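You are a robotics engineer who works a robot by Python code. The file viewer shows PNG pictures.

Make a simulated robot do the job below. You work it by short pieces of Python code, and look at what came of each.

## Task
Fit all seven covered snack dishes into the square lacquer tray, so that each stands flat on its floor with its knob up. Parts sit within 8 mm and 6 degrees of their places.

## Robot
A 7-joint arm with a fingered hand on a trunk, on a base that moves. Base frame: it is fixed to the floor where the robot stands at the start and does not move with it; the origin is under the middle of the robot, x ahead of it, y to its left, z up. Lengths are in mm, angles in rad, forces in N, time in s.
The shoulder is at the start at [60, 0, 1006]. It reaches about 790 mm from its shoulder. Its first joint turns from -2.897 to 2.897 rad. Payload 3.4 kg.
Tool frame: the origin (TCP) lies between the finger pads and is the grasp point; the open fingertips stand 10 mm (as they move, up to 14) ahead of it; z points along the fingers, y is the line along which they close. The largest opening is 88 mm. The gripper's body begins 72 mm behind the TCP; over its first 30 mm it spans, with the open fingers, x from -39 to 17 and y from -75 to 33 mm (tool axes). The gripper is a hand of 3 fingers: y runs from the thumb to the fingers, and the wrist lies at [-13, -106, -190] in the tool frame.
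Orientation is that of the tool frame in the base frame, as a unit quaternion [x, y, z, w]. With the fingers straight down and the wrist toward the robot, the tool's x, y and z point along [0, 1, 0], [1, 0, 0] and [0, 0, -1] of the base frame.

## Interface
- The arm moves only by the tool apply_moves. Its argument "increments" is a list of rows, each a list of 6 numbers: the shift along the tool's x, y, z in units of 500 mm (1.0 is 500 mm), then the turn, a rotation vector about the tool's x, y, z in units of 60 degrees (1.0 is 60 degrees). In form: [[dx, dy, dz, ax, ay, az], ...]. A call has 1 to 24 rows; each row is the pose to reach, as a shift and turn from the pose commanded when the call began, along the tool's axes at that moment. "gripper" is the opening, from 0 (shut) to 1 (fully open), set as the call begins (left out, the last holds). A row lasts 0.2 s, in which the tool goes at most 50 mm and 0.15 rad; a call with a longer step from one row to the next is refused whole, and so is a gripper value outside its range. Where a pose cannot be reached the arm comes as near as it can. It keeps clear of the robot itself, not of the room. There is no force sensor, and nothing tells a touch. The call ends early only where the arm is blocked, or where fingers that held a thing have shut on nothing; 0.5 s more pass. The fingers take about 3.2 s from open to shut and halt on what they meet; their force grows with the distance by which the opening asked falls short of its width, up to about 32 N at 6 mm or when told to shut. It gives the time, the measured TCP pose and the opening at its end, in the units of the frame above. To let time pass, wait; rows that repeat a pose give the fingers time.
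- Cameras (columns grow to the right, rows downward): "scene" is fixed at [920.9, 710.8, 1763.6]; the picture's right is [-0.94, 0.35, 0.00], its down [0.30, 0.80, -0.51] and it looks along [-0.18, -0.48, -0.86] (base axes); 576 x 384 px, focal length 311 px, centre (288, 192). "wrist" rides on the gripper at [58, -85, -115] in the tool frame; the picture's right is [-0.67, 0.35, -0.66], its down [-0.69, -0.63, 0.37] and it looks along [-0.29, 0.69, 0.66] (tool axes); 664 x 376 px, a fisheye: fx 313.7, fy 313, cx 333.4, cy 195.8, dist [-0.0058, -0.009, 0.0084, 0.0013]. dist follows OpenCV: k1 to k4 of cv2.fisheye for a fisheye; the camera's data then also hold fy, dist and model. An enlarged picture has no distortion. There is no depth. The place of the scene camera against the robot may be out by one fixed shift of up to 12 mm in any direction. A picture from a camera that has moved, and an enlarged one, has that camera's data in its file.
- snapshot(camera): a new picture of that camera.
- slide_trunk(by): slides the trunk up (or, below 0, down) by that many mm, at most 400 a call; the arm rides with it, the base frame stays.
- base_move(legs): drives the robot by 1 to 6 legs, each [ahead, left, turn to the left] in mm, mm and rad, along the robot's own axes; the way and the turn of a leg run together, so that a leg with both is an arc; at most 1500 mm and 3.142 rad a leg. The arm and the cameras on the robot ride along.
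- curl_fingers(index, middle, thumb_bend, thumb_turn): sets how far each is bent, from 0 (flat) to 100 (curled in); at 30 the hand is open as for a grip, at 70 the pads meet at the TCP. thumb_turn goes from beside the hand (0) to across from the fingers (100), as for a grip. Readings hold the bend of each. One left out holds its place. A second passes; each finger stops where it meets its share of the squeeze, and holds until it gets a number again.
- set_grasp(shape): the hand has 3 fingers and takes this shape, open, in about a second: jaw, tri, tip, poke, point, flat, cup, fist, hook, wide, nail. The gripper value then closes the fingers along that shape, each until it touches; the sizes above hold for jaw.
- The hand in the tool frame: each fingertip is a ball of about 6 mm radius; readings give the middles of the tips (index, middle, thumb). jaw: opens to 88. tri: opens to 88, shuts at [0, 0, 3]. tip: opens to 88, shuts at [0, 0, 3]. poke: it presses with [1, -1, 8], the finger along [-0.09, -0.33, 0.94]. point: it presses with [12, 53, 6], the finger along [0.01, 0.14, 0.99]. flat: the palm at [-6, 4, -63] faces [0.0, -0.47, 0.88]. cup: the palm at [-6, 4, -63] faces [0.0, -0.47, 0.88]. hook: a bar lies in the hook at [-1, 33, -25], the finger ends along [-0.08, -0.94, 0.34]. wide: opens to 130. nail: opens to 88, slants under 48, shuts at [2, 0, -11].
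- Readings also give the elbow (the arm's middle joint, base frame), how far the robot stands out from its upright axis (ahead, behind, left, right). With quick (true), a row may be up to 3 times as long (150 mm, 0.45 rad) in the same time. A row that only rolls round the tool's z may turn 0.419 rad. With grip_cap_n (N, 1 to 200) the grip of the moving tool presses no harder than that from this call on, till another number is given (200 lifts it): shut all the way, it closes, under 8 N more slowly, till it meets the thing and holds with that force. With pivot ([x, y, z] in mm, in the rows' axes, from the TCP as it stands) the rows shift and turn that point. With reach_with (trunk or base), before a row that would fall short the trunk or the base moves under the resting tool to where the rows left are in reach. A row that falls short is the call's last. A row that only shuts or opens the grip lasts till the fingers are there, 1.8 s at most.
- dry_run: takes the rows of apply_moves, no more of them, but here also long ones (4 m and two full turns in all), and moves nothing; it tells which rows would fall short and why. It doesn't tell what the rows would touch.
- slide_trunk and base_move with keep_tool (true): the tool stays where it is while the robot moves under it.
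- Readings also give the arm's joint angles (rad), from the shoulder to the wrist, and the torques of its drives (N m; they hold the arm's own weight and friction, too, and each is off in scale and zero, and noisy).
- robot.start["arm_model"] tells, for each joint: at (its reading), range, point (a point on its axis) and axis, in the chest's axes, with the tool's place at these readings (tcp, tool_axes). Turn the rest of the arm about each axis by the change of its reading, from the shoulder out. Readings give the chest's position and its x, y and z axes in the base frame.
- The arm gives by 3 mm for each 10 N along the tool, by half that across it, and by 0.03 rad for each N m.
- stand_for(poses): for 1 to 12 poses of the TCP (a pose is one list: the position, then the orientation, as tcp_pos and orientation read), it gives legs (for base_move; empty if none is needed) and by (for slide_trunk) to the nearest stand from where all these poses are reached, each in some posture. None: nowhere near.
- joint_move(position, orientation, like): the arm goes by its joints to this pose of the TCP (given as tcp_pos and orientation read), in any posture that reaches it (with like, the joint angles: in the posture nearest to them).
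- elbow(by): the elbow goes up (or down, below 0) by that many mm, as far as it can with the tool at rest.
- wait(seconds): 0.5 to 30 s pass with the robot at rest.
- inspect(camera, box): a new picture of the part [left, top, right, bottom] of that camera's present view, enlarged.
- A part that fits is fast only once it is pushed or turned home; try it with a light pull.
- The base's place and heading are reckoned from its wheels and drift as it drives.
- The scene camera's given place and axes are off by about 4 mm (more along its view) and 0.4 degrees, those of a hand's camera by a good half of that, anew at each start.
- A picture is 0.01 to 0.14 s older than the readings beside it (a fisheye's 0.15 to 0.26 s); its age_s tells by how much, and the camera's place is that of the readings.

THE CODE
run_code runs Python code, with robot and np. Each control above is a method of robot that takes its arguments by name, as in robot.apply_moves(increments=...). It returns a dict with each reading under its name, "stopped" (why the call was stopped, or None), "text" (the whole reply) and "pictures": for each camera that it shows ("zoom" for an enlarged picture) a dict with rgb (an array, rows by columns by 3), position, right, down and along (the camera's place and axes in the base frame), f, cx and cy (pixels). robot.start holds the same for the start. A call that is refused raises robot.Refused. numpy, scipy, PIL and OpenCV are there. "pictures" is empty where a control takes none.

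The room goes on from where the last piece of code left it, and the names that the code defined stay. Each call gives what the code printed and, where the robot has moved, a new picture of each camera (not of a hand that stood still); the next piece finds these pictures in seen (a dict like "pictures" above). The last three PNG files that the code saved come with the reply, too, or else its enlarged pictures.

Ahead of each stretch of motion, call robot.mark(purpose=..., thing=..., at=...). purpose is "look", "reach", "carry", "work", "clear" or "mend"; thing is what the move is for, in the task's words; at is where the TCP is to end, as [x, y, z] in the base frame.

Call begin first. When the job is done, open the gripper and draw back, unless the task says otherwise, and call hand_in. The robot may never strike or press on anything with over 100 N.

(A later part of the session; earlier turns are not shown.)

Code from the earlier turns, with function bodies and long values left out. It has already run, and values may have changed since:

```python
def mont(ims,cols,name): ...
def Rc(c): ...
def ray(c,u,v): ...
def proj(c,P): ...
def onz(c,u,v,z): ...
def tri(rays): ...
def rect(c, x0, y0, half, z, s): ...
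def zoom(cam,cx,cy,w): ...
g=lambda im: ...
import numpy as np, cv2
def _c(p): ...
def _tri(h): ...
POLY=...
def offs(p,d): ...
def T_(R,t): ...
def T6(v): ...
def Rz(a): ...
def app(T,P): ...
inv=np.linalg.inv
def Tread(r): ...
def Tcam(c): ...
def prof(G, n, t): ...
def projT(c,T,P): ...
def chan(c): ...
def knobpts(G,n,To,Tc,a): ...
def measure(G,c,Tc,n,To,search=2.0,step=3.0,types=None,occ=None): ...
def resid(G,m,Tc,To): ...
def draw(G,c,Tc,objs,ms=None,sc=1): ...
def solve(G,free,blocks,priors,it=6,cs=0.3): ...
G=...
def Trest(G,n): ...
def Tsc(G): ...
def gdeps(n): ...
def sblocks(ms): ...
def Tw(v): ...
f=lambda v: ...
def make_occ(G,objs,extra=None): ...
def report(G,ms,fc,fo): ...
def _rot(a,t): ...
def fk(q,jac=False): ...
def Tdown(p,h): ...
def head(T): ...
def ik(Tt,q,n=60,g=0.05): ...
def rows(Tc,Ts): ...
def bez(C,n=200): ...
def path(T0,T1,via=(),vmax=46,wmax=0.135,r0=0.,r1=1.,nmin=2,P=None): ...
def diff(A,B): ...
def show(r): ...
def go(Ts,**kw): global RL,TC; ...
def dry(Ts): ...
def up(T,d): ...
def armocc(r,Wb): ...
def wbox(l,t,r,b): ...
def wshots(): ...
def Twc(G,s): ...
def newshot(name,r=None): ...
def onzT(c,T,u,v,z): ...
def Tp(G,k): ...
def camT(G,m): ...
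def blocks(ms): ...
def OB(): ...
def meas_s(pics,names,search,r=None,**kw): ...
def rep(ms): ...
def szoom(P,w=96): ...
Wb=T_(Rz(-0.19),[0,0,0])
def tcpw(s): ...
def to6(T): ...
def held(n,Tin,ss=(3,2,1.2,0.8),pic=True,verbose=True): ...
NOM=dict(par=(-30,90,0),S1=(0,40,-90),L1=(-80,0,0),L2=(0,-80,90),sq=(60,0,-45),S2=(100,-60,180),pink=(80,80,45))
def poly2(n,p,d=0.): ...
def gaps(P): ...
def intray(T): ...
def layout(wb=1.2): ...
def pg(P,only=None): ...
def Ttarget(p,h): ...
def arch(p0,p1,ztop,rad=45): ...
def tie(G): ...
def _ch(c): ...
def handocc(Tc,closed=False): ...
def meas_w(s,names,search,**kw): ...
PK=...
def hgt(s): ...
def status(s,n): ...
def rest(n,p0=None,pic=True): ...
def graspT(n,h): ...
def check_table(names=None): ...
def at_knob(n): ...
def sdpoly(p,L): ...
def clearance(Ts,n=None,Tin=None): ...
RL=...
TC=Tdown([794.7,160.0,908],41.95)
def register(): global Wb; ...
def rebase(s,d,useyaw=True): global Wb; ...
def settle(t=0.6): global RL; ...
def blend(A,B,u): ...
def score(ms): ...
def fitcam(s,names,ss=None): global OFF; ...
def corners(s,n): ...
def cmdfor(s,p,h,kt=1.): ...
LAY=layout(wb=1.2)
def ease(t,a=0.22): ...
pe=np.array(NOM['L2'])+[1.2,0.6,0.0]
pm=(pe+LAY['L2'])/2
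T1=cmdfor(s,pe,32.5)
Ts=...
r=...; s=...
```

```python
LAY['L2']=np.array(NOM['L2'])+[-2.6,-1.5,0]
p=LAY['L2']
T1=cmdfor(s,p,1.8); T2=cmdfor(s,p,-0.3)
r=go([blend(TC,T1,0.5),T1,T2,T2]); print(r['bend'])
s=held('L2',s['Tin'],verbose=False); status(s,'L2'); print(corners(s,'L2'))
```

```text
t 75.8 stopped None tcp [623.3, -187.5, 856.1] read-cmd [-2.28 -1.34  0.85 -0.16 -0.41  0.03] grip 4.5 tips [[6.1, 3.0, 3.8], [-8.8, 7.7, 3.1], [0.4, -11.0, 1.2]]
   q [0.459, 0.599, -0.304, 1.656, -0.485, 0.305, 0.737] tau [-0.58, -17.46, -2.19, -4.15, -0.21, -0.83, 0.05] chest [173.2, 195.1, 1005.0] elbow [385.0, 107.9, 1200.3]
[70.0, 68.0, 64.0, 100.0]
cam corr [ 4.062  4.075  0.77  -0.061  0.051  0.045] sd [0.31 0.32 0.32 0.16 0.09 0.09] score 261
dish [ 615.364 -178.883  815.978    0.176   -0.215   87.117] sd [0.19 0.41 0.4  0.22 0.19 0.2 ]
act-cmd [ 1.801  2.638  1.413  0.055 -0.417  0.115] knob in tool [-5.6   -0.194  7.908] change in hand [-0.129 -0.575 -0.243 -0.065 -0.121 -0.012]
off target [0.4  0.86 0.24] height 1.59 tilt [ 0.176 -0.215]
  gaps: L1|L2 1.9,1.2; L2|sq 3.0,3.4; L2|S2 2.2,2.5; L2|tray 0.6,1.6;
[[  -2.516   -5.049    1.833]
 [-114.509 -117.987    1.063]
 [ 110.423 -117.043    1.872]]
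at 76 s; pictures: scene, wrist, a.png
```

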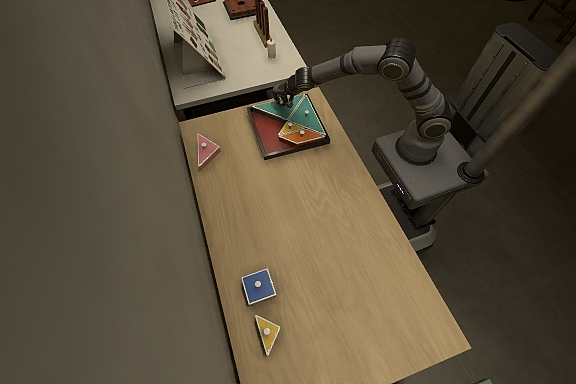

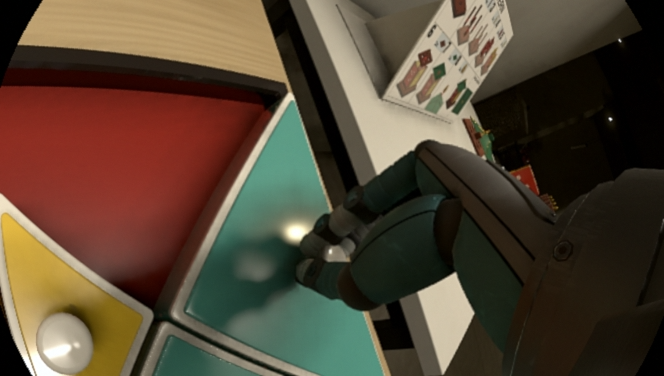

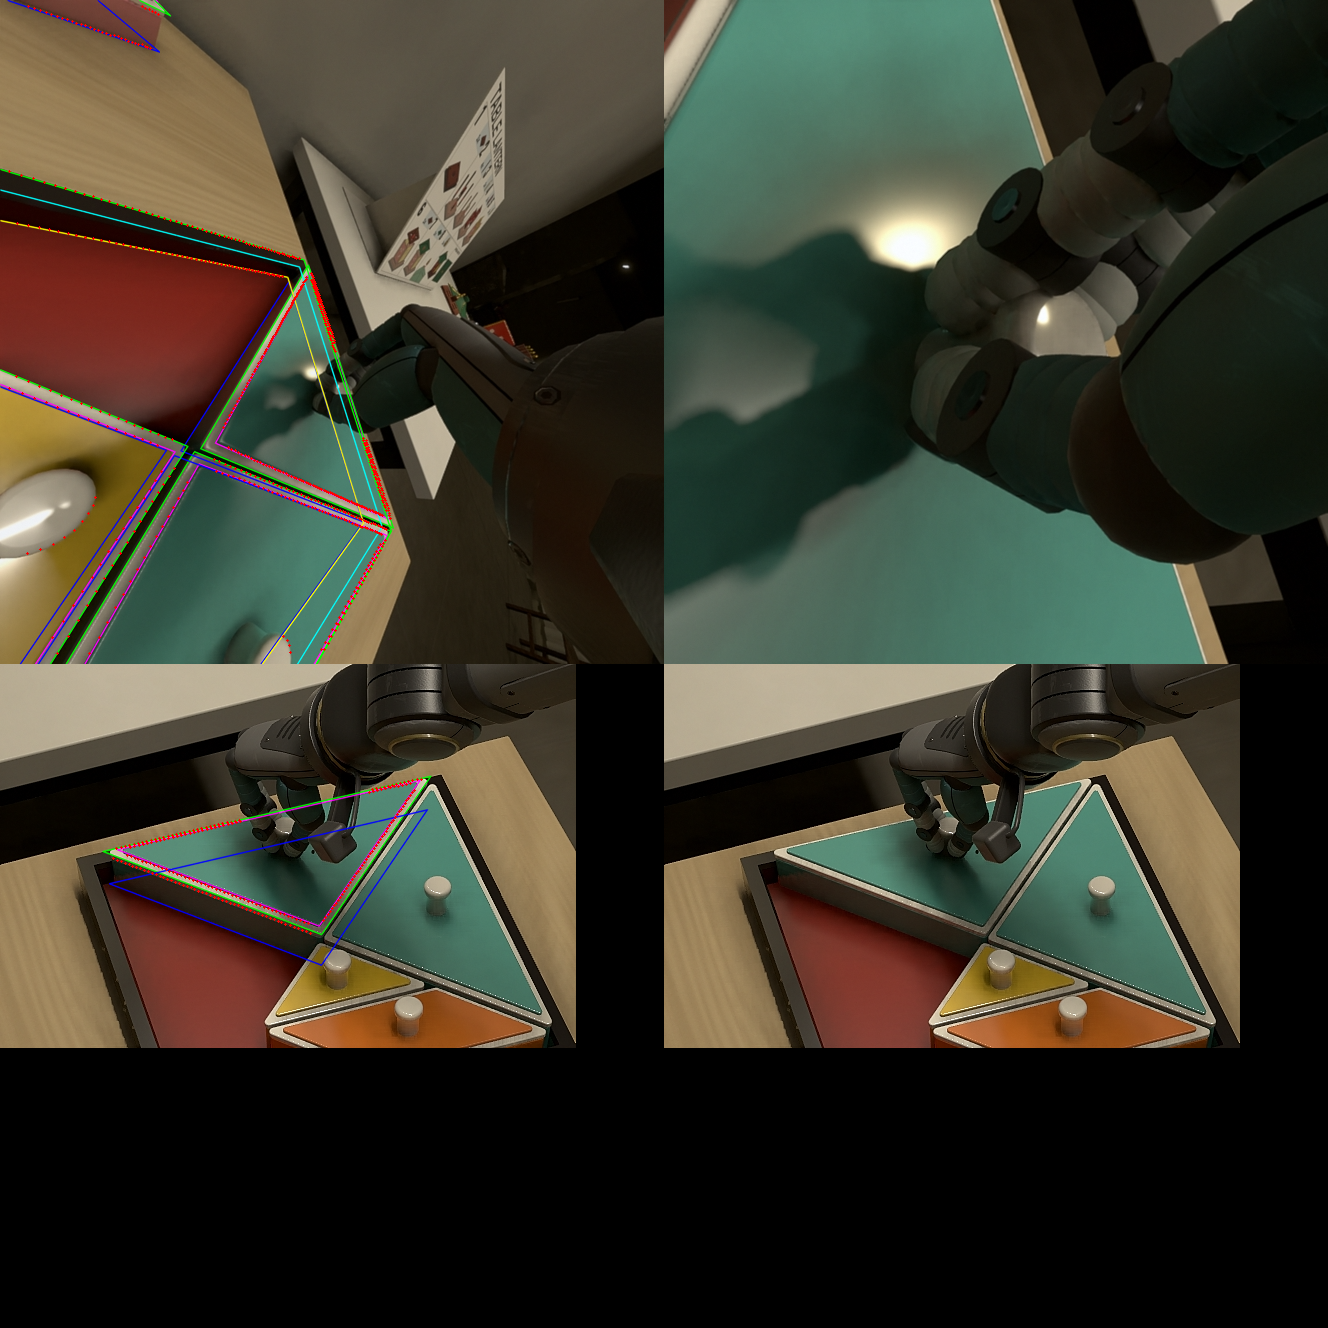

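```python
T1=up(TC,-0.8); T1[:2,3]+=[-0.2,-0.4]
robot.mark(purpose='clear',thing='second large green triangle snack dish',at=(TC[:3,3]+[0,0,50]).tolist())
r=go([T1]*7,gripper=0.38)
s=rest('L2'); rep(s['ms']); rep(s['mz'])
LAY=layout(wb=1.0); print({n:(LAY[n]-NOM[n]).round(2) for n in LAY}); pg(LAY)
print('knob in tool',app(inv(tcpw(s))@Tp(G,'f_L2'),np.array([[0,0,42.]]))); check_table()
for n in ['pink','sq','S2']: print(n,(inv(Wb)@Tp(G,PK[n]))[:3,3],(inv(Wb)@Ttarget(LAY[n],0))[:3,3])
print(RL['robot x, y, heading'],RL['trunk travel left (down, up)'])
```

```text
t 78.4 stopped None tcp [622.0, -187.4, 853.9] read-cmd [-3.38 -0.84 -0.55 -0.16 -0.41  0.03] grip 33.0 tips [[5.4, 23.4, 3.0], [-8.6, 22.8, 2.6], [-0.3, -23.0, 2.8]]
   q [0.457, 0.602, -0.305, 1.656, -0.485, 0.304, 0.738] tau [-0.47, -15.8, -1.44, -3.37, -0.04, -0.45, -0.05] chest [173.0, 195.3, 1005.0] elbow [385.9, 107.6, 1201.6]
cam corr [ 4.496  3.695  0.585 -0.035  0.087  0.044] sd [0.32 0.33 0.34 0.17 0.1  0.09] score 263
tray moved [-0.037 -0.015 -0.005] act-cmd [ 0.999  2.875  0.151 -0.264 -0.319  0.052]
L1 from nominal [-1.67  0.28 -0.01] moved [0.05 0.14 0.  ] sd [0.07 0.11 0.06]
L2 from nominal [-2.73 -0.69  0.16] moved [-0.58 -0.04 -0.09] sd [0.15 0.1  0.08]
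par from nominal [-0.23  1.86  0.04] moved [ 0.08 -0.04  0.01] sd [0.18 0.11 0.12]
S1 from nominal [0.39 0.98 0.09] moved [0.06 0.04 0.04] sd [0.15 0.11 0.24]
  gaps: L1|L2 1.5,1.0; L1|par 3.4,3.3; L1|S1 3.2,3.1; L1|tray 0.1,0.0; L2|tray 0.7,1.4; par|S1 2.2,2.1; par|tray -0.1,-0.1;

  L1: knob -1(4)-0.34 | lb 1(23)+0.24 2(74)+0.13 | lf 0(19)+0.08 | rb 1(25)-0.20 2(86)-0.07 | rf 0(3)-0.13 | 
  L2: lb 1(77)+0.12 | lf 0(91)+0.21 2(98)+0.42 | rb 1(68)-0.07 | rf 0(19)-0.34 2(34)-0.12 | 
  S1: knob -1(8)-0.14 | lb 0(15)+0.11 2(15)+0.16 | rb 0(19)+0.05 2(17)-0.02 | 
  pink: bot 0(25)-0.01 | rf 0(2)+0.08 | 
  tray: flo 1(85)-0.01 | out 1(93)+0.00 | 

  L1: knob -1(17)-0.24 | lb 1(68)+0.27 2(47)+0.14 | lf 0(47)+0.09 | rb 1(74)-0.06 2(51)-0.03 | rf 0(3)+0.35 | 
  L2: knob -1(11)-0.27 | lb 1(35)+0.31 | lf 0(47)+0.04 2(47)-0.01 | rb 1(43)-0.03 | rf 2(51)+0.04 | 
  S1: knob -1(17)-0.05 | lb 0(19)+0.00 2(13)+0.08 | lf 1(28)+0.01 | rb 0(23)-0.03 2(17)-0.09 | 
  par: knob -1(15)-0.06 | lb 0(20)+0.08 1(25)+0.11 | lf 2(19)-0.01 3(31)-0.00 | rb 0(23)-0.05 1(30)-0.04 | rf 2(5)+0.26 3(35)+0.09 | 
  tray: cb 1(74)+0.00 | inn 2(76)+0.00 | out 0(4)+0.01 1(6)-0.09 3(85)-0.00 | 
{'L1': array([-1.67,  0.28, -0.01]), 'L2': array([-2.73, -0.69,  0.16]), 'par': array([-0.23,  1.86,  0.04]), 'S1': array([0.39, 0.98, 0.09]), 'pink': array([ 1.06,  0.95, -0.15]), 'sq': array([ 0.08, -0.9 ,  0.06]), 'S2': array([ 0.51, -2.07,  0.04])}
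  gaps: L1|L2 1.5,1.0; L1|par 3.4,3.3; L1|S1 3.2,3.1; L1|tray 0.1,0.0; L2|sq 3.0,3.2; L2|S2 2.3,2.4; L2|tray 0.7,1.4; par|S1 2.2,2.1; par|pink 1.5,1.7; par|tray -0.1,-0.1; S1|sq 2.3,2.4; pink|sq 3.3,3.0; pink|tray 0.9,0.6; pink|tray 0.9,0.6; sq|S2 2.4,2.4; S2|tray 1.2,1.3;
knob in tool [[-4.997 -0.093  7.396]]
pink moved [ 0.02 -0.01  0.  ] good edges 243 of 268
sq moved [-0.   -0.01 -0.01] good edges 166 of 173
S2 moved [-0.01  0.03  0.01] good edges 162 of 162
pink [962.812 -92.758 797.569] [713.353 -29.743 805.82 ]
sq [930.049 463.545 797.569] [ 688.322 -110.445  805.82 ]
S2 [945.515 590.867 797.569] [ 725.664 -173.551  805.82 ]
[176.4, 194.0, -0.001] [-479.0, 111.0]
at 78 s; pictures: scene, wrist, a.png
```

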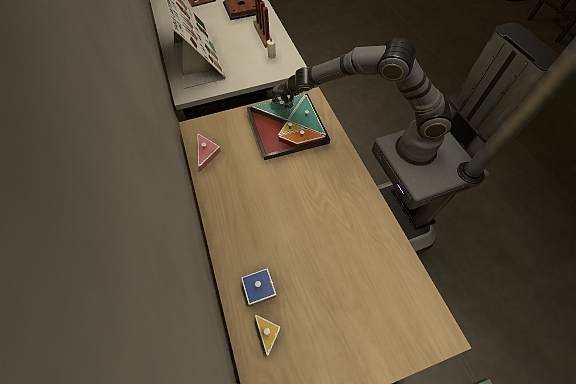

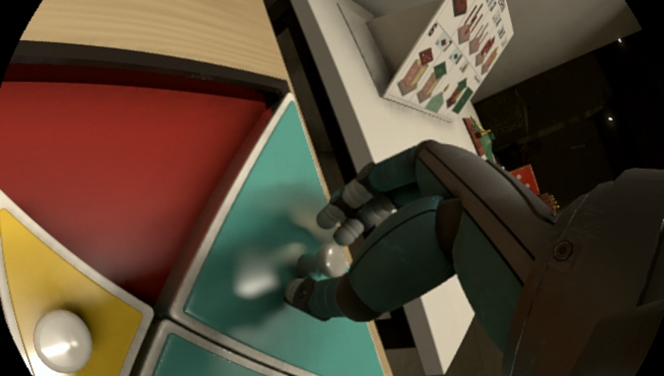

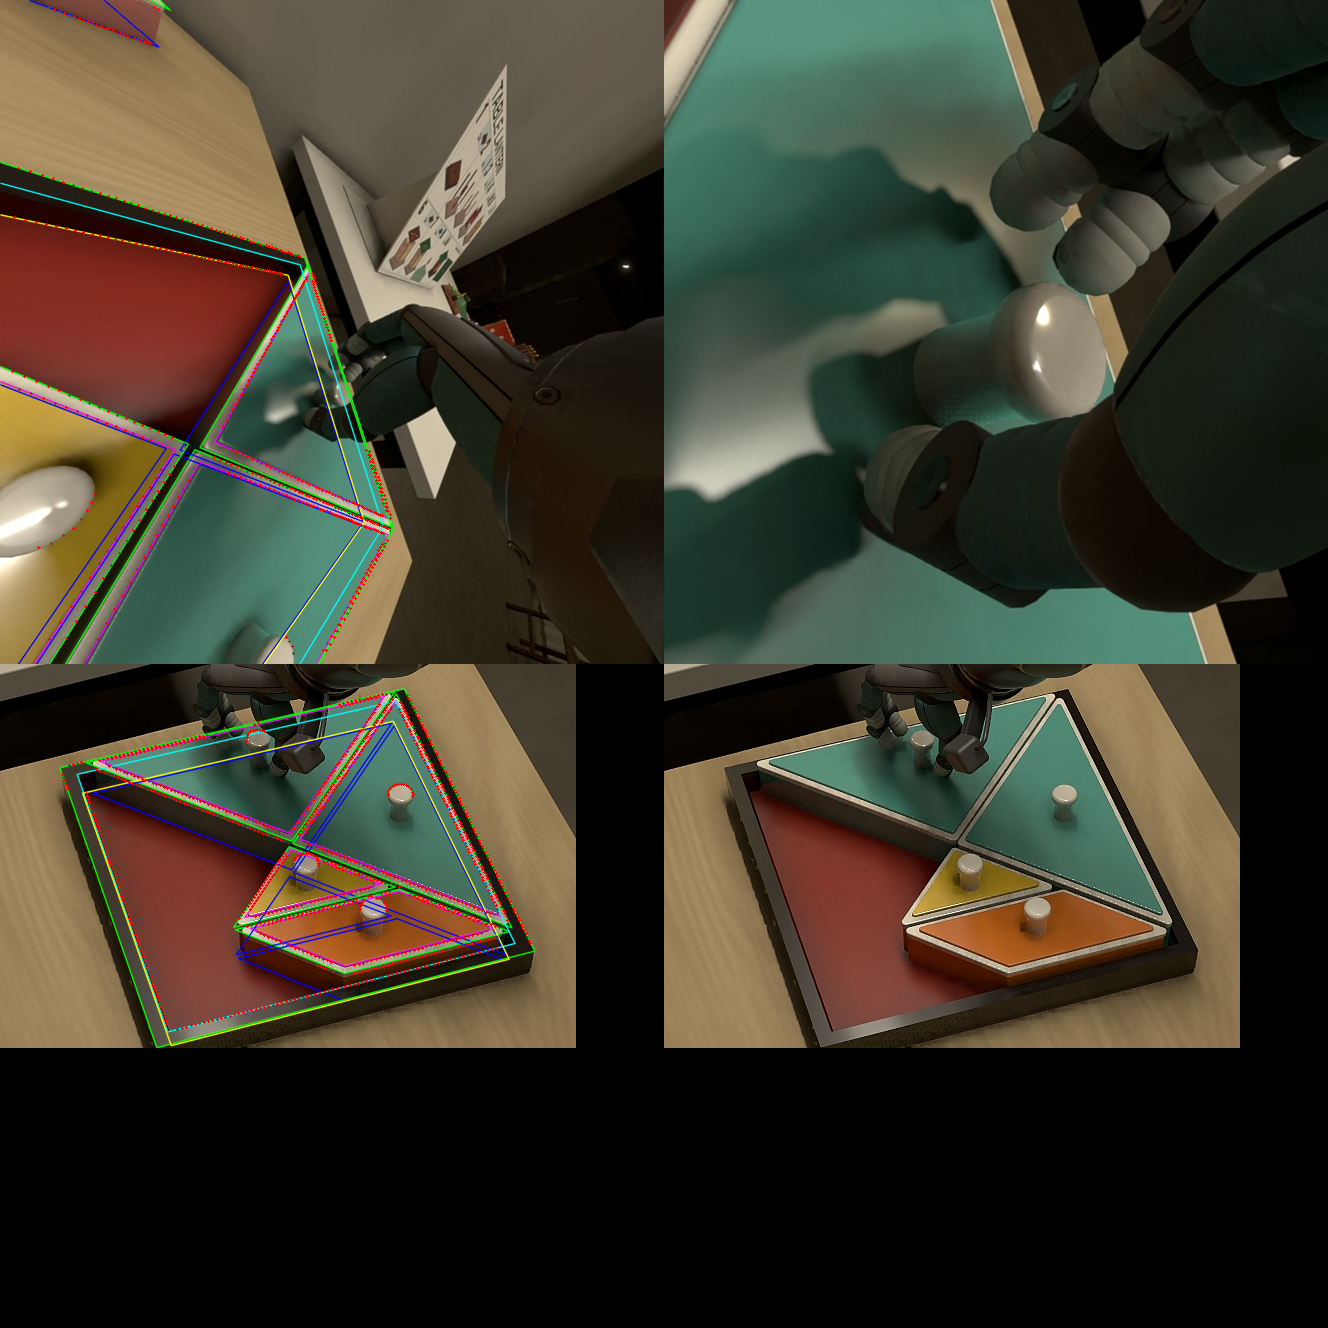

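```python
r0_=RL
robot.mark(purpose='clear',thing='second large green triangle snack dish',at=(TC[:3,3]+[0,0,100]).tolist())
r=robot.slide_trunk(by=100); RL=r; TC=up(TC,100); show(r); print(r['trunk travel left (down, up)'])
if r['stopped'] is None and r['chest position'][2]>1095:
    rb=r
    robot.mark(purpose='reach',thing='pink triangle snack dish',at=graspT('pink',5)[:3,3].tolist())
    r=robot.base_move(legs=[[205,40,0]]); RL=r; print(r['text'])
    TC[:3,3]+=[*(np.array(r['chest position'])-rb['chest position'])[:2],0]; show(r)
```

```text
t 80.2 stopped None tcp [622.7, -188.1, 953.5] read-cmd [-2.68 -1.54 -0.95 -0.16 -0.41  0.03] grip 33.0 tips [[5.4, 23.4, 3.0], [-8.6, 22.8, 2.6], [-0.3, -23.0, 2.8]]
   q [0.461, 0.604, -0.304, 1.656, -0.49, 0.302, 0.744] tau [-0.48, -15.72, -1.5, -3.17, -0.15, -0.51, 0.02] chest [174.0, 194.5, 1105.7] elbow [383.8, 109.4, 1301.4]
[-579.0, 11.0]
t: 81.9
tcp_pos: [826.9, -148.4, 955.5]
orientation: [0.959, 0.276, -0.046, 0.041]
grip_width: 33.0
shape: jaw
bend: [55.0, 54.0, 56.0, 100.0]
fingertips: [[5.4, 23.4, 3.0], [-8.6, 22.8, 2.6], [-0.3, -23.0, 2.8]]
joint angles: [0.461, 0.602, -0.302, 1.656, -0.492, 0.304, 0.744]
joint torques: [-0.37, -15.19, -1.05, -3.26, 0.04, -0.57, -0.04]
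elbow: [591.2, 149.6, 1303.0]
trunk travel left (down, up): [-578.0, 12.0]
robot x, y, heading: [381.3, 229.8, 0.004]
stands out: [486.0, 266.0, 277.0, 435.0]
chest position: [377.3, 234.4, 1104.8]
chest axes: [[1.0, 0.0016, 0.0009], [-0.0016, 1.0, 0.0001], [-0.0009, -0.0001, 1.0]]
t 81.9 stopped None tcp [826.9, -148.4, 955.5] read-cmd [-1.78 -1.74  1.05 -0.16 -0.41  0.03] grip 33.0 tips [[5.4, 23.4, 3.0], [-8.6, 22.8, 2.6], [-0.3, -23.0, 2.8]]
   q [0.461, 0.602, -0.302, 1.656, -0.492, 0.304, 0.744] tau [-0.37, -15.19, -1.05, -3.26, 0.04, -0.57, -0.04] chest [377.3, 234.4, 1104.8] elbow [591.2, 149.6, 1303.0]
at 82 s; pictures: scene, wrist
```

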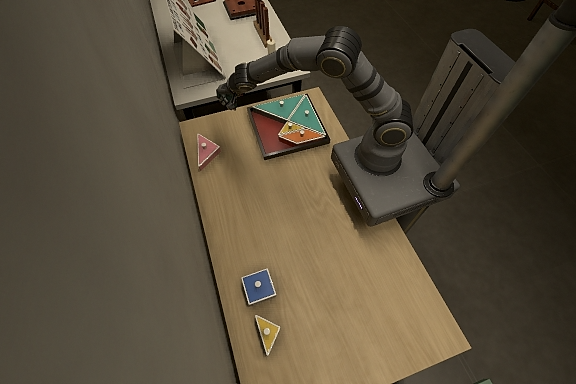

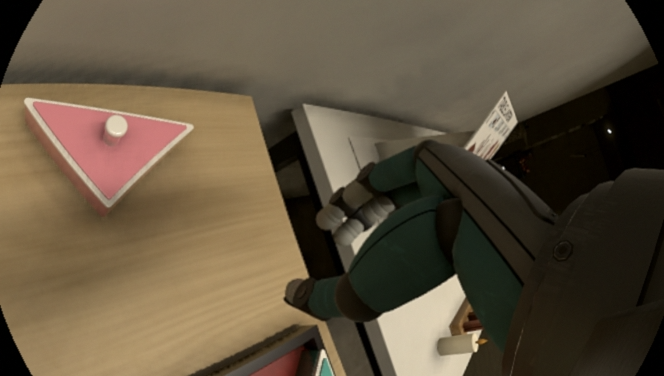

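```python
s,d=register(); check_table(['tray','L1','L2','par','S1'])
KN=np.array([-3.0,1.8,8.5])
for h in (15,8,0):
    T1=graspT('pink',h); Ts=path(TC,T1,via=[T1[:3,3]+[0,0,100],T1[:3,3]+[0,0,50]],vmax=30,r1=0.85); print(h,T1[:3,3]); dry(Ts)
clearance(Ts)
```

```text
pink moved [ 0.02 -0.02  0.01] good edges 242 of 267
sq moved [ 0.   -0.01 -0.01] good edges 166 of 173
S2 moved [-0.01  0.03  0.01] good edges 162 of 162
cam corr [ 0.931 11.528 10.057  0.397 -0.23   0.011] sd [0.88 0.94 0.42 0.17 0.14 0.13] score 195

  L2: bot 2(16)+1.18 | lb 1(58)+1.10 | rb 1(64)-0.12 | 
  pink: knob -1(4)+0.23 | lb 1(35)+0.33 | lf 0(34)+0.22 | rb 1(43)+0.09 | rf 0(39)-0.05 | 
  tray: cb 1(49)-0.29 | out 0(76)-0.13 | 
act-cmd [-0.475 10.502 10.269  0.234 -0.64   0.042] act-read [ 1.308 12.246  9.215  0.398 -0.228  0.011]
tray moved [ 0.02 -0.09 -0.  ] good edges 244 of 245
L1 moved [ 0.05 -0.04  0.01] good edges 293 of 309
L2 moved [ 0.02  0.02 -0.01] good edges 304 of 305
par moved [ 0.02 -0.06  0.01] good edges 198 of 201
S1 moved [ 0.01 -0.07  0.02] good edges 109 of 117
15 [960.297 -90.326 848.069]
15 every row is in reach
8 [960.612 -90.038 848.069]
13 every row is in reach
0 [961.012 -89.758 848.069]
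12 every row is in reach
clear tray:132 tray:134 pink:125 pink:106 pink:90 pink:74 pink:60 pink:44 pink:25 pink:14 pink:13 pink:8
at 82 s; pictures: scene, wrist, a.png
```

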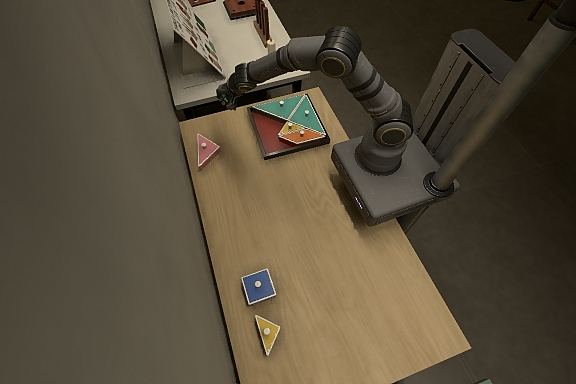

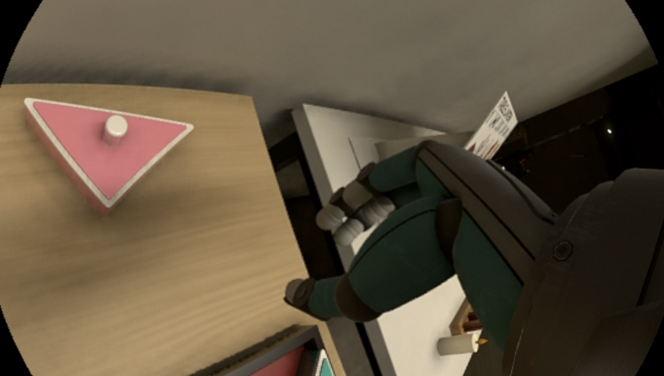

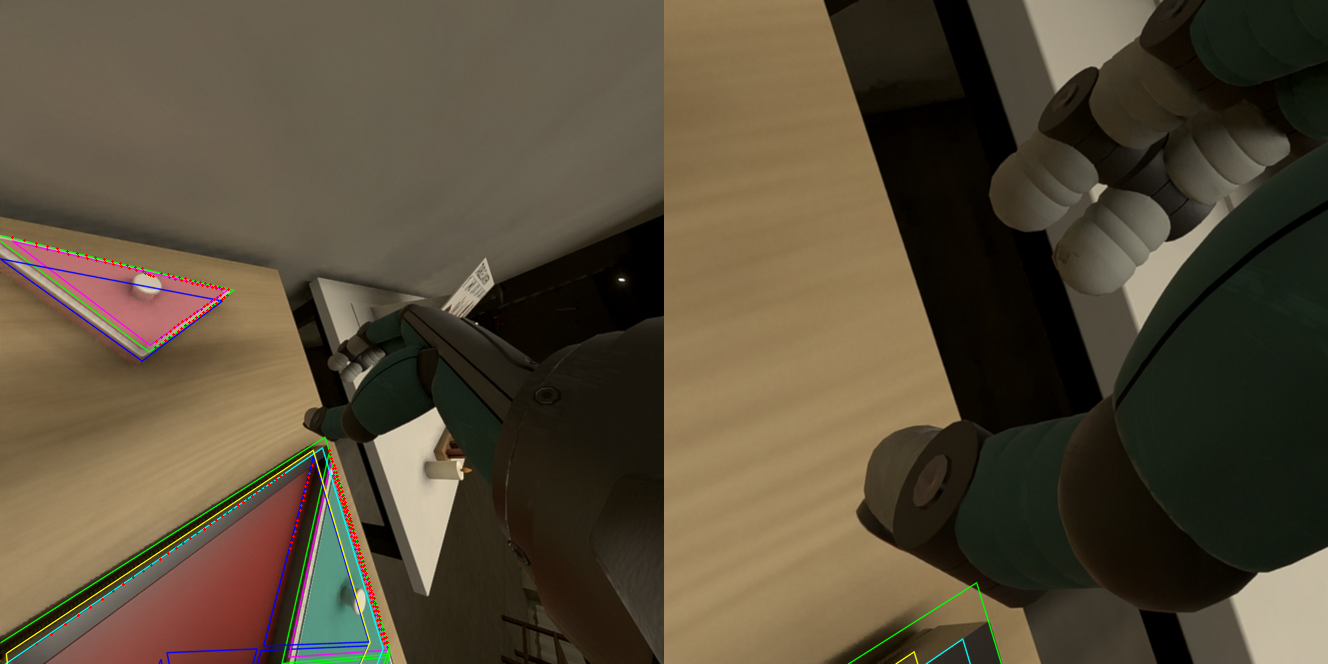

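```python
settle(0.6); show(RL); OFF=np.array([1,2.9,0.2])
s,d=register()
```

```text
t 82.5 [55.0, 54.0, 56.0, 100.0] 33.0
t 82.5 stopped None tcp [827.4, -148.2, 955.1] read-cmd [-1.28 -1.54  0.65 -0.16 -0.41  0.03] grip 33.0 tips [[5.4, 23.4, 3.0], [-8.6, 22.8, 2.6], [-0.3, -23.0, 2.8]]
   q [0.461, 0.602, -0.302, 1.656, -0.492, 0.304, 0.744] tau [-0.45, -16.01, -1.44, -3.39, -0.05, -0.44, -0.02] chest [377.9, 235.5, 1104.4] elbow [591.2, 149.6, 1303.0]
pink moved [ 0.02 -0.02  0.01] good edges 242 of 267
sq moved [ 0.   -0.01 -0.01] good edges 165 of 173
S2 moved [-0.01  0.03  0.01] good edges 162 of 162
cam corr [ 6.053  4.515 -0.626 -0.12   0.026  0.013] sd [0.66 0.59 0.36 0.13 0.11 0.07] score 260

  L2: bot 2(6)+0.32 | knob -1(17)-0.14 | lb 1(56)+1.10 | lf 2(35)-0.33 | rb 1(63)-0.02 | rf 2(10)-0.30 | 
  pink: knob -1(16)+0.22 | lb 1(34)+0.07 | lf 0(33)-0.24 2(17)-0.15 | rb 1(39)-0.11 | rf 0(38)-0.30 2(17)+0.26 | 
  tray: cb 1(57)+0.17 | out 0(74)-0.47 | 
act-cmd [ 4.73   2.783  0.274 -0.285 -0.387  0.046] act-read [ 6.013  4.327 -0.38  -0.12   0.026  0.013]
at 82 s; pictures: scene, wrist, a.png
```

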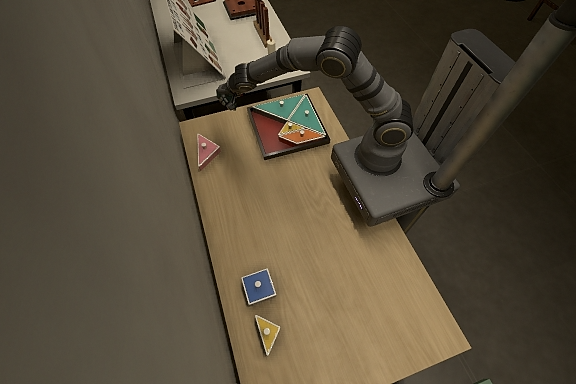

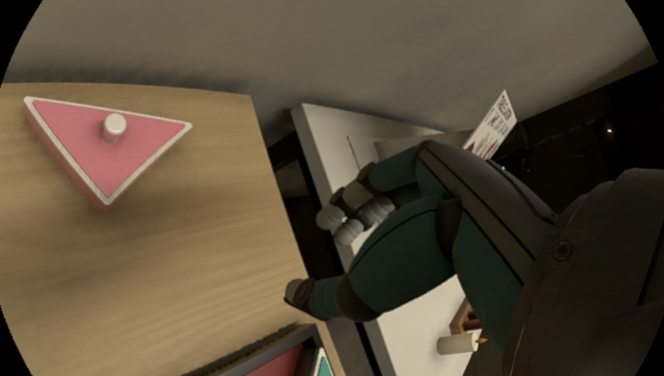

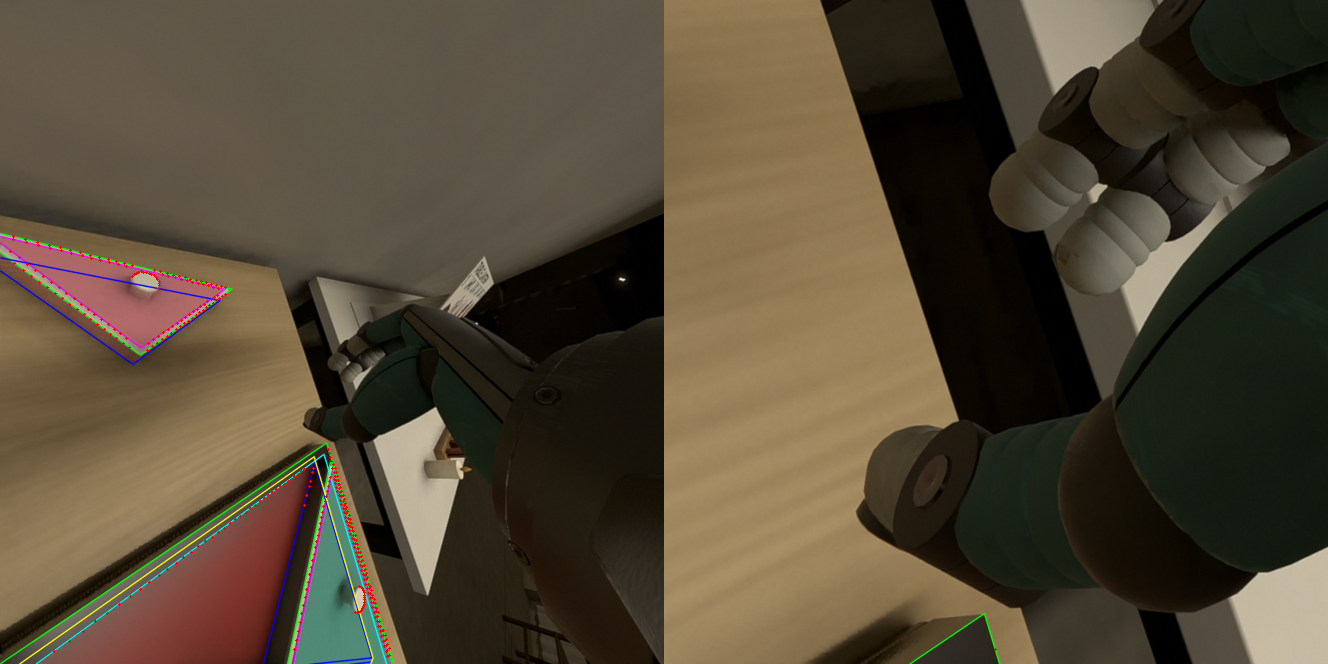

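```python
Wb[:3,3]+=[3.7,0.3,0]
T1=up(graspT('pink',12),1.5); Ts=path(TC,T1,via=[T1[:3,3]+[0,0,100],T1[:3,3]+[0,0,50]],vmax=30,r1=0.85)
Tp2=Tdown([710,-30,900],-115)
if dry(Ts) and dry([T1,up(T1,70),blend(up(T1,70),Tp2,0.5),Tp2,up(Tp2,-44)]):
    r=go(Ts); settle(0.5); OFF=np.zeros(3); s=at_knob('pink')
```

```text
14 every row is in reach
5 every row is in reach
t 85.9 stopped None tcp [957.2, -92.5, 850.3] read-cmd [ 0.47 -1.98  0.73 -0.2  -0.43  0.02] grip 33.0 tips [[5.4, 23.4, 3.0], [-8.6, 22.8, 2.6], [-0.3, -23.0, 2.8]]
   q [1.03, 1.415, 0.859, 0.763, -0.361, 0.763, -0.967] tau [-0.34, -19.95, 4.29, -1.99, 0.47, -0.44, -0.06] chest [377.9, 235.2, 1104.4] elbow [596.2, 23.8, 1124.2]
t 86.4 [55.0, 54.0, 56.0, 100.0] 33.0
pink moved [ 0.06 -0.07  0.07] good edges 154 of 176
sq moved [ 0.   -0.01 -0.01] good edges 166 of 173
S2 moved [-0.01  0.03  0.01] good edges 162 of 162
cam corr [ 0.625  1.037 -0.098  0.024 -0.007  0.014] sd [0.64 0.72 0.81 0.2  0.24 0.18] score 90

  pink: lb 1(28)-0.00 | lf 0(44)+0.21 2(46)+0.03 | rb 1(32)+0.02 | rf 0(44)-0.11 2(47)-0.06 | 
act-cmd [ 1.015 -1.074  0.328 -0.176 -0.436  0.032] knob in tool [-1.691  0.96  10.343] off [ 1.309 -0.84   1.843]
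at 86 s; pictures: scene, wrist, a.png
```

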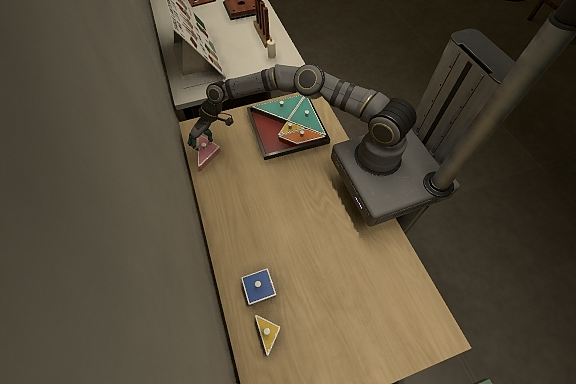

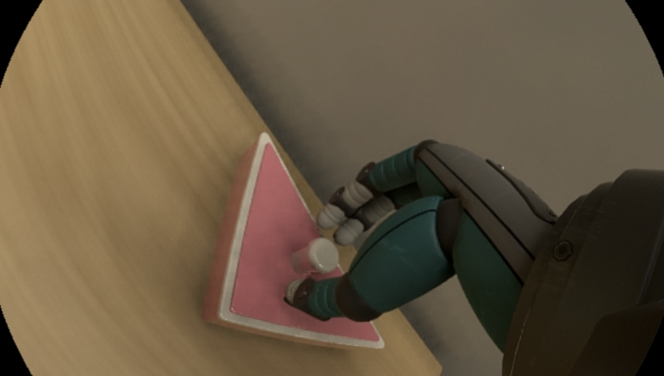

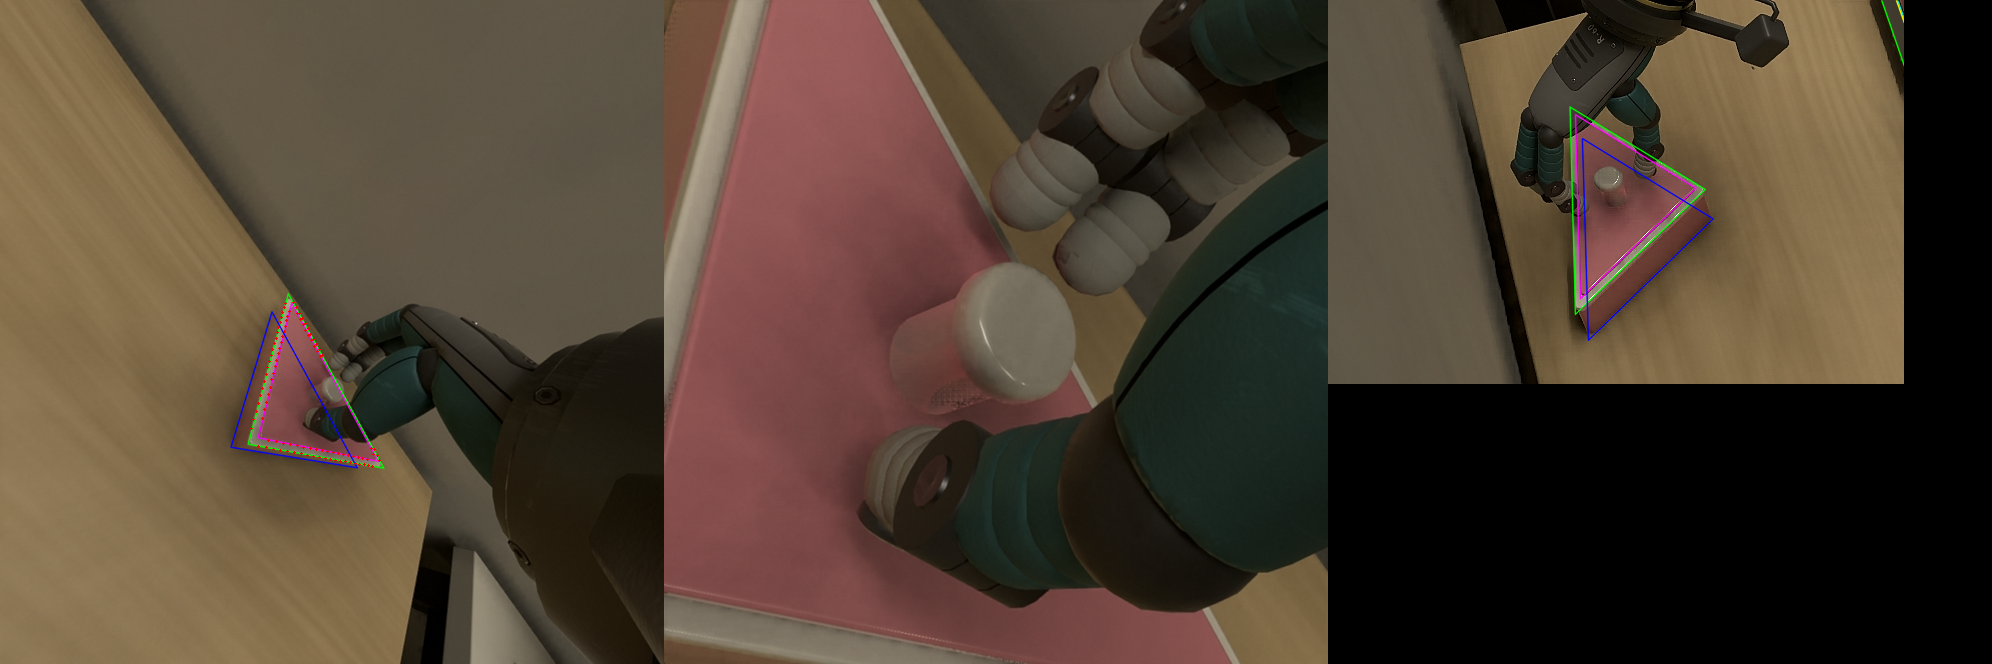

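```python
d=np.array([0.5,-0.6,1.6])
T1=TC@T_(np.eye(3),d)
r=go([T1]*7,gripper=0.0,grip_cap_n=8); print(r['bend'])
s=held('pink',T_(np.eye(3),-d)@s['Tin'],verbose=False)
Tin=s['Tin']
T1=inv(Wb)@Ttarget(LAY['pink'],44)@inv(Tin); T1=Tdown(T1[:3,3]-[1,3,0],head(T1))
Ts=path(TC,T1,P=arch(TC[:3,3],T1[:3,3],TC[2,3]+80,rad=50),vmax=40,wmax=0.147,r0=0.07,r1=0.97)
print(T1[:3,3],head(T1)); cl=clearance(Ts,'pink',Tin); print(len(Ts)); dry(Ts[-24:])
q_,_=offs(POLY['pink'],-2); print('max x of dish',[round(app(T@Tin,np.c_[q_,np.zeros(3)])[:,0].max()) for T in Ts])
```

```text
t 88.3 stopped None tcp [955.9, -92.6, 846.7] read-cmd [-0.14 -2.45 -1.27 -0.2  -0.43  0.02] grip 6.3 tips [[4.5, 11.0, 3.3], [-8.2, 8.0, 4.2], [-0.3, -9.5, 3.1]]
   q [1.035, 1.415, 0.859, 0.771, -0.361, 0.756, -0.97] tau [-0.67, -21.17, 4.74, -2.29, 0.61, -0.45, 0.01] chest [378.1, 235.1, 1104.4] elbow [593.0, 21.2, 1121.7]
[66.0, 67.0, 68.0, 100.0]
cam corr [ 2.024  0.997  2.455  0.     0.    -0.   ] sd [3.   3.   3.   0.25 0.25 0.25] score 0
dish [956.884 -86.653 805.523   0.194   0.755 168.908] sd [0.32 1.51 1.62 0.36 0.57 0.21]
act-cmd [ 0.346 -2.06  -0.654 -0.173 -0.497 -0.043] knob in tool [-2.046  3.318  8.402] change in hand [ 0.404  1.201 -0.35   0.759  0.357 -0.261]
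[712.073 -30.818 900.132] -115.22572485126129
clear tray:147 tray:147 tray:147 tray:146 tray:147 tray:147 tray:139 tray:126 tray:101 tray:78 tray:61 tray:53 tray:53 S1:53 S1:40 S1:39 par:38 par:36 par:29 par:19 par:13 par:11
22
22 every row is in reach
max x of dish [1000, 1000, 1000, 1004, 1011, 1012, 1003, 990, 975, 959, 940, 920, 899, 875, 850, 824, 796, 769, 751, 750, 750, 749]
at 88 s; pictures: scene, wrist, a.png
```

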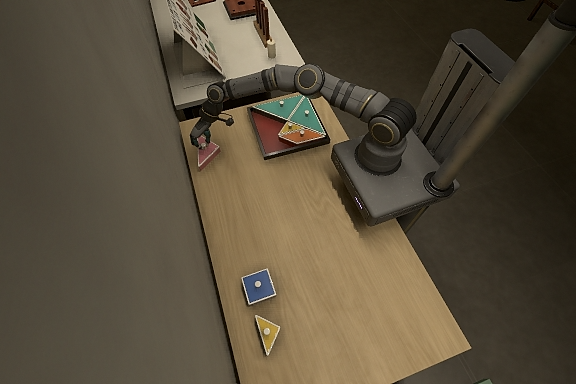

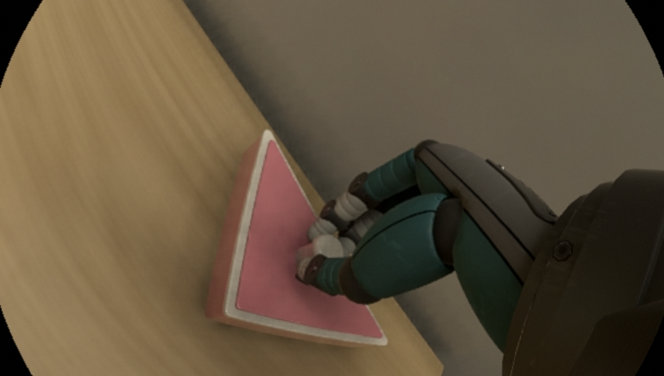

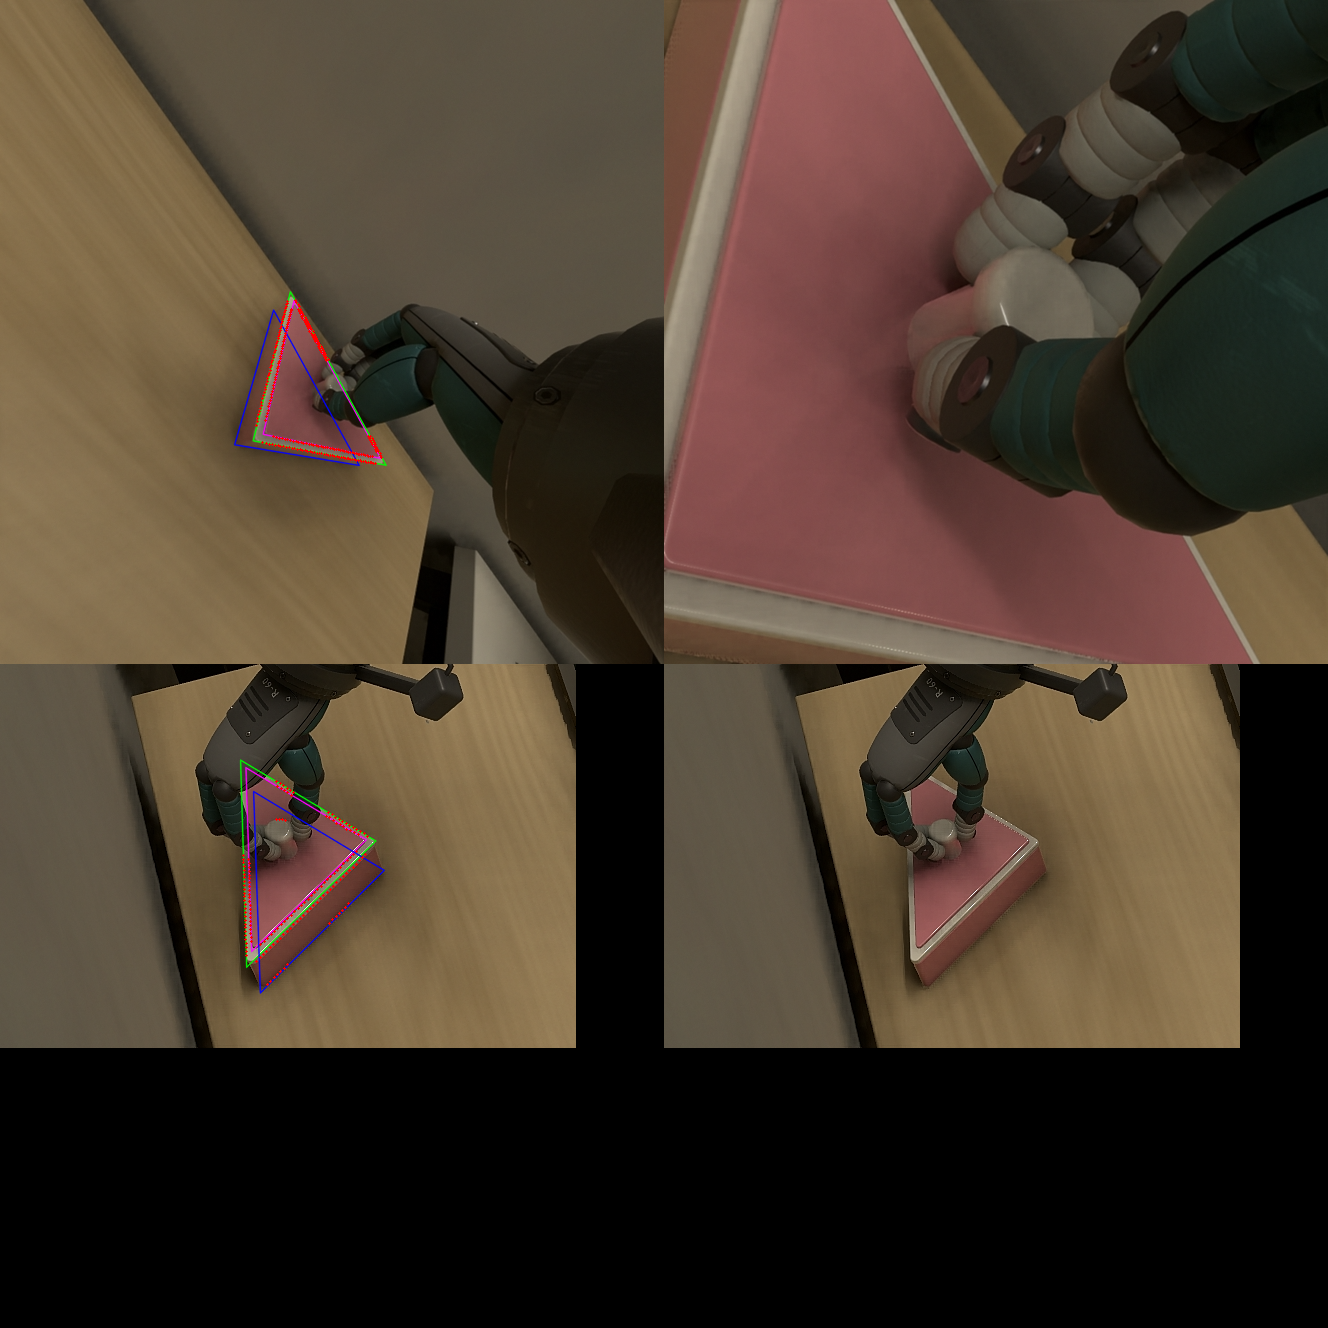

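```python
Ts=path(TC,T1,via=[TC[:3,3]+[-5,0,75],T1[:3,3]+[40,0,35]],vmax=40,wmax=0.147,r0=0.06,r1=1.0)
cl=clearance(Ts,'pink',Tin); print('max x',max(round(app(T@Tin,np.c_[q_,np.zeros(3)])[:,0].max()) for T in Ts))
if dry(Ts) and min(cl)[0]>8:
    robot.mark(purpose='carry',thing='pink triangle snack dish',at=(T1[:3,3]-[0,0,44]).tolist())
    r=go(Ts); settle(0.5); OFF=np.array([1,3,0.])
    s=held('pink',Tin,ss=(6,5,4,3,2,1.2,0.8)); status(s,'pink'); print(corners(s,'pink')); check_table(['tray','L1','L2','S1','par'])
```

```text
clear tray:146 tray:146 tray:142 tray:136 tray:126 tray:115 tray:105 tray:92 tray:70 tray:52 tray:43 tray:42 tray:44 S1:36 par:29 par:27 par:23 par:19 par:15 par:12 par:11
max x 999
21 every row is in reach
t 93.1 stopped None tcp [709.1, -32.2, 898.2] read-cmd [-2.97 -1.38 -1.93 -0.21 -0.42  0.04] grip 7.1 tips [[4.5, 11.0, 3.3], [-8.2, 8.0, 4.2], [0.5, -9.6, 1.7]]
   q [-0.466, 0.833, -1.1, 2.098, 0.138, 0.569, 1.449] tau [-0.22, -10.06, -5.54, -1.87, -0.34, -0.22, -0.02] chest [377.9, 235.8, 1104.4] elbow [632.2, 300.4, 1269.8]
t 93.6 [67.0, 68.0, 66.0, 100.0] 7.6
cam corr [ 4.601  2.372  0.756  0.064 -0.064 -0.051] sd [0.49 0.47 0.72 0.12 0.15 0.06] score 328

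  L1: lf 0(36)+0.02 | 
  L2: bot 2(3)+0.17 | knob -1(34)-0.11 | lf 2(89)-0.05 | rf 2(57)-0.08 | 
  par: knob -1(34)+0.02 | lb 0(31)+0.22 | lf 3(42)-0.02 | rb 0(29)-0.02 | rf 3(49)-0.31 | 
  pink: bot 2(28)+0.21 | lb 1(87)-0.01 | lf 0(116)+0.32 2(116)+0.03 | rb 1(105)+0.02 | rf 0(114)-0.12 2(118)-0.01 | 
  tray: cb 1(114)-0.06 2(62)-0.02 | out 0(8)+0.46 1(49)+0.04 2(173)+0.01 3(4)-0.08 | 

  pink: lb 1(15)+0.05 | lf 0(30)-0.02 2(22)-0.05 | rb 1(17)+0.04 | rf 0(34)+0.04 2(27)+0.13 | 
dish [711.645 -22.743 857.555   0.888  -3.955  39.375] sd [0.27 0.31 0.36 0.28 0.33 0.24]
act-cmd [ 1.753  1.195 -1.525 -0.206 -0.417  0.101] knob in tool [-1.766  2.707  7.714] change in hand [ 1.827 -1.604 -0.765  1.429  2.033  2.474]
off target [ 4.4  -0.41 -2.34] height 43.16 tilt [ 0.888 -3.955]
  gaps: par|pink 4.6,8.0; pink|sq 6.1,2.6; pink|tray 2.5,-2.4; pink|tray -0.4,-5.3;
[[123.801 115.749  46.457]
 [ 14.807 120.584  39.118]
 [119.119   6.529  44.033]]
tray moved [ 0.05 -0.06  0.02] good edges 111 of 111
L1 moved [0. 0. 0.] good edges 0 of 0
L2 moved [-0.04  0.   -0.03] good edges 3 of 3
S1 moved [-0.   -0.03 -0.01] good edges 6 of 6
par moved [ 0.07 -0.06  0.03] good edges 91 of 91
at 94 s; pictures: scene, wrist, a.png
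```

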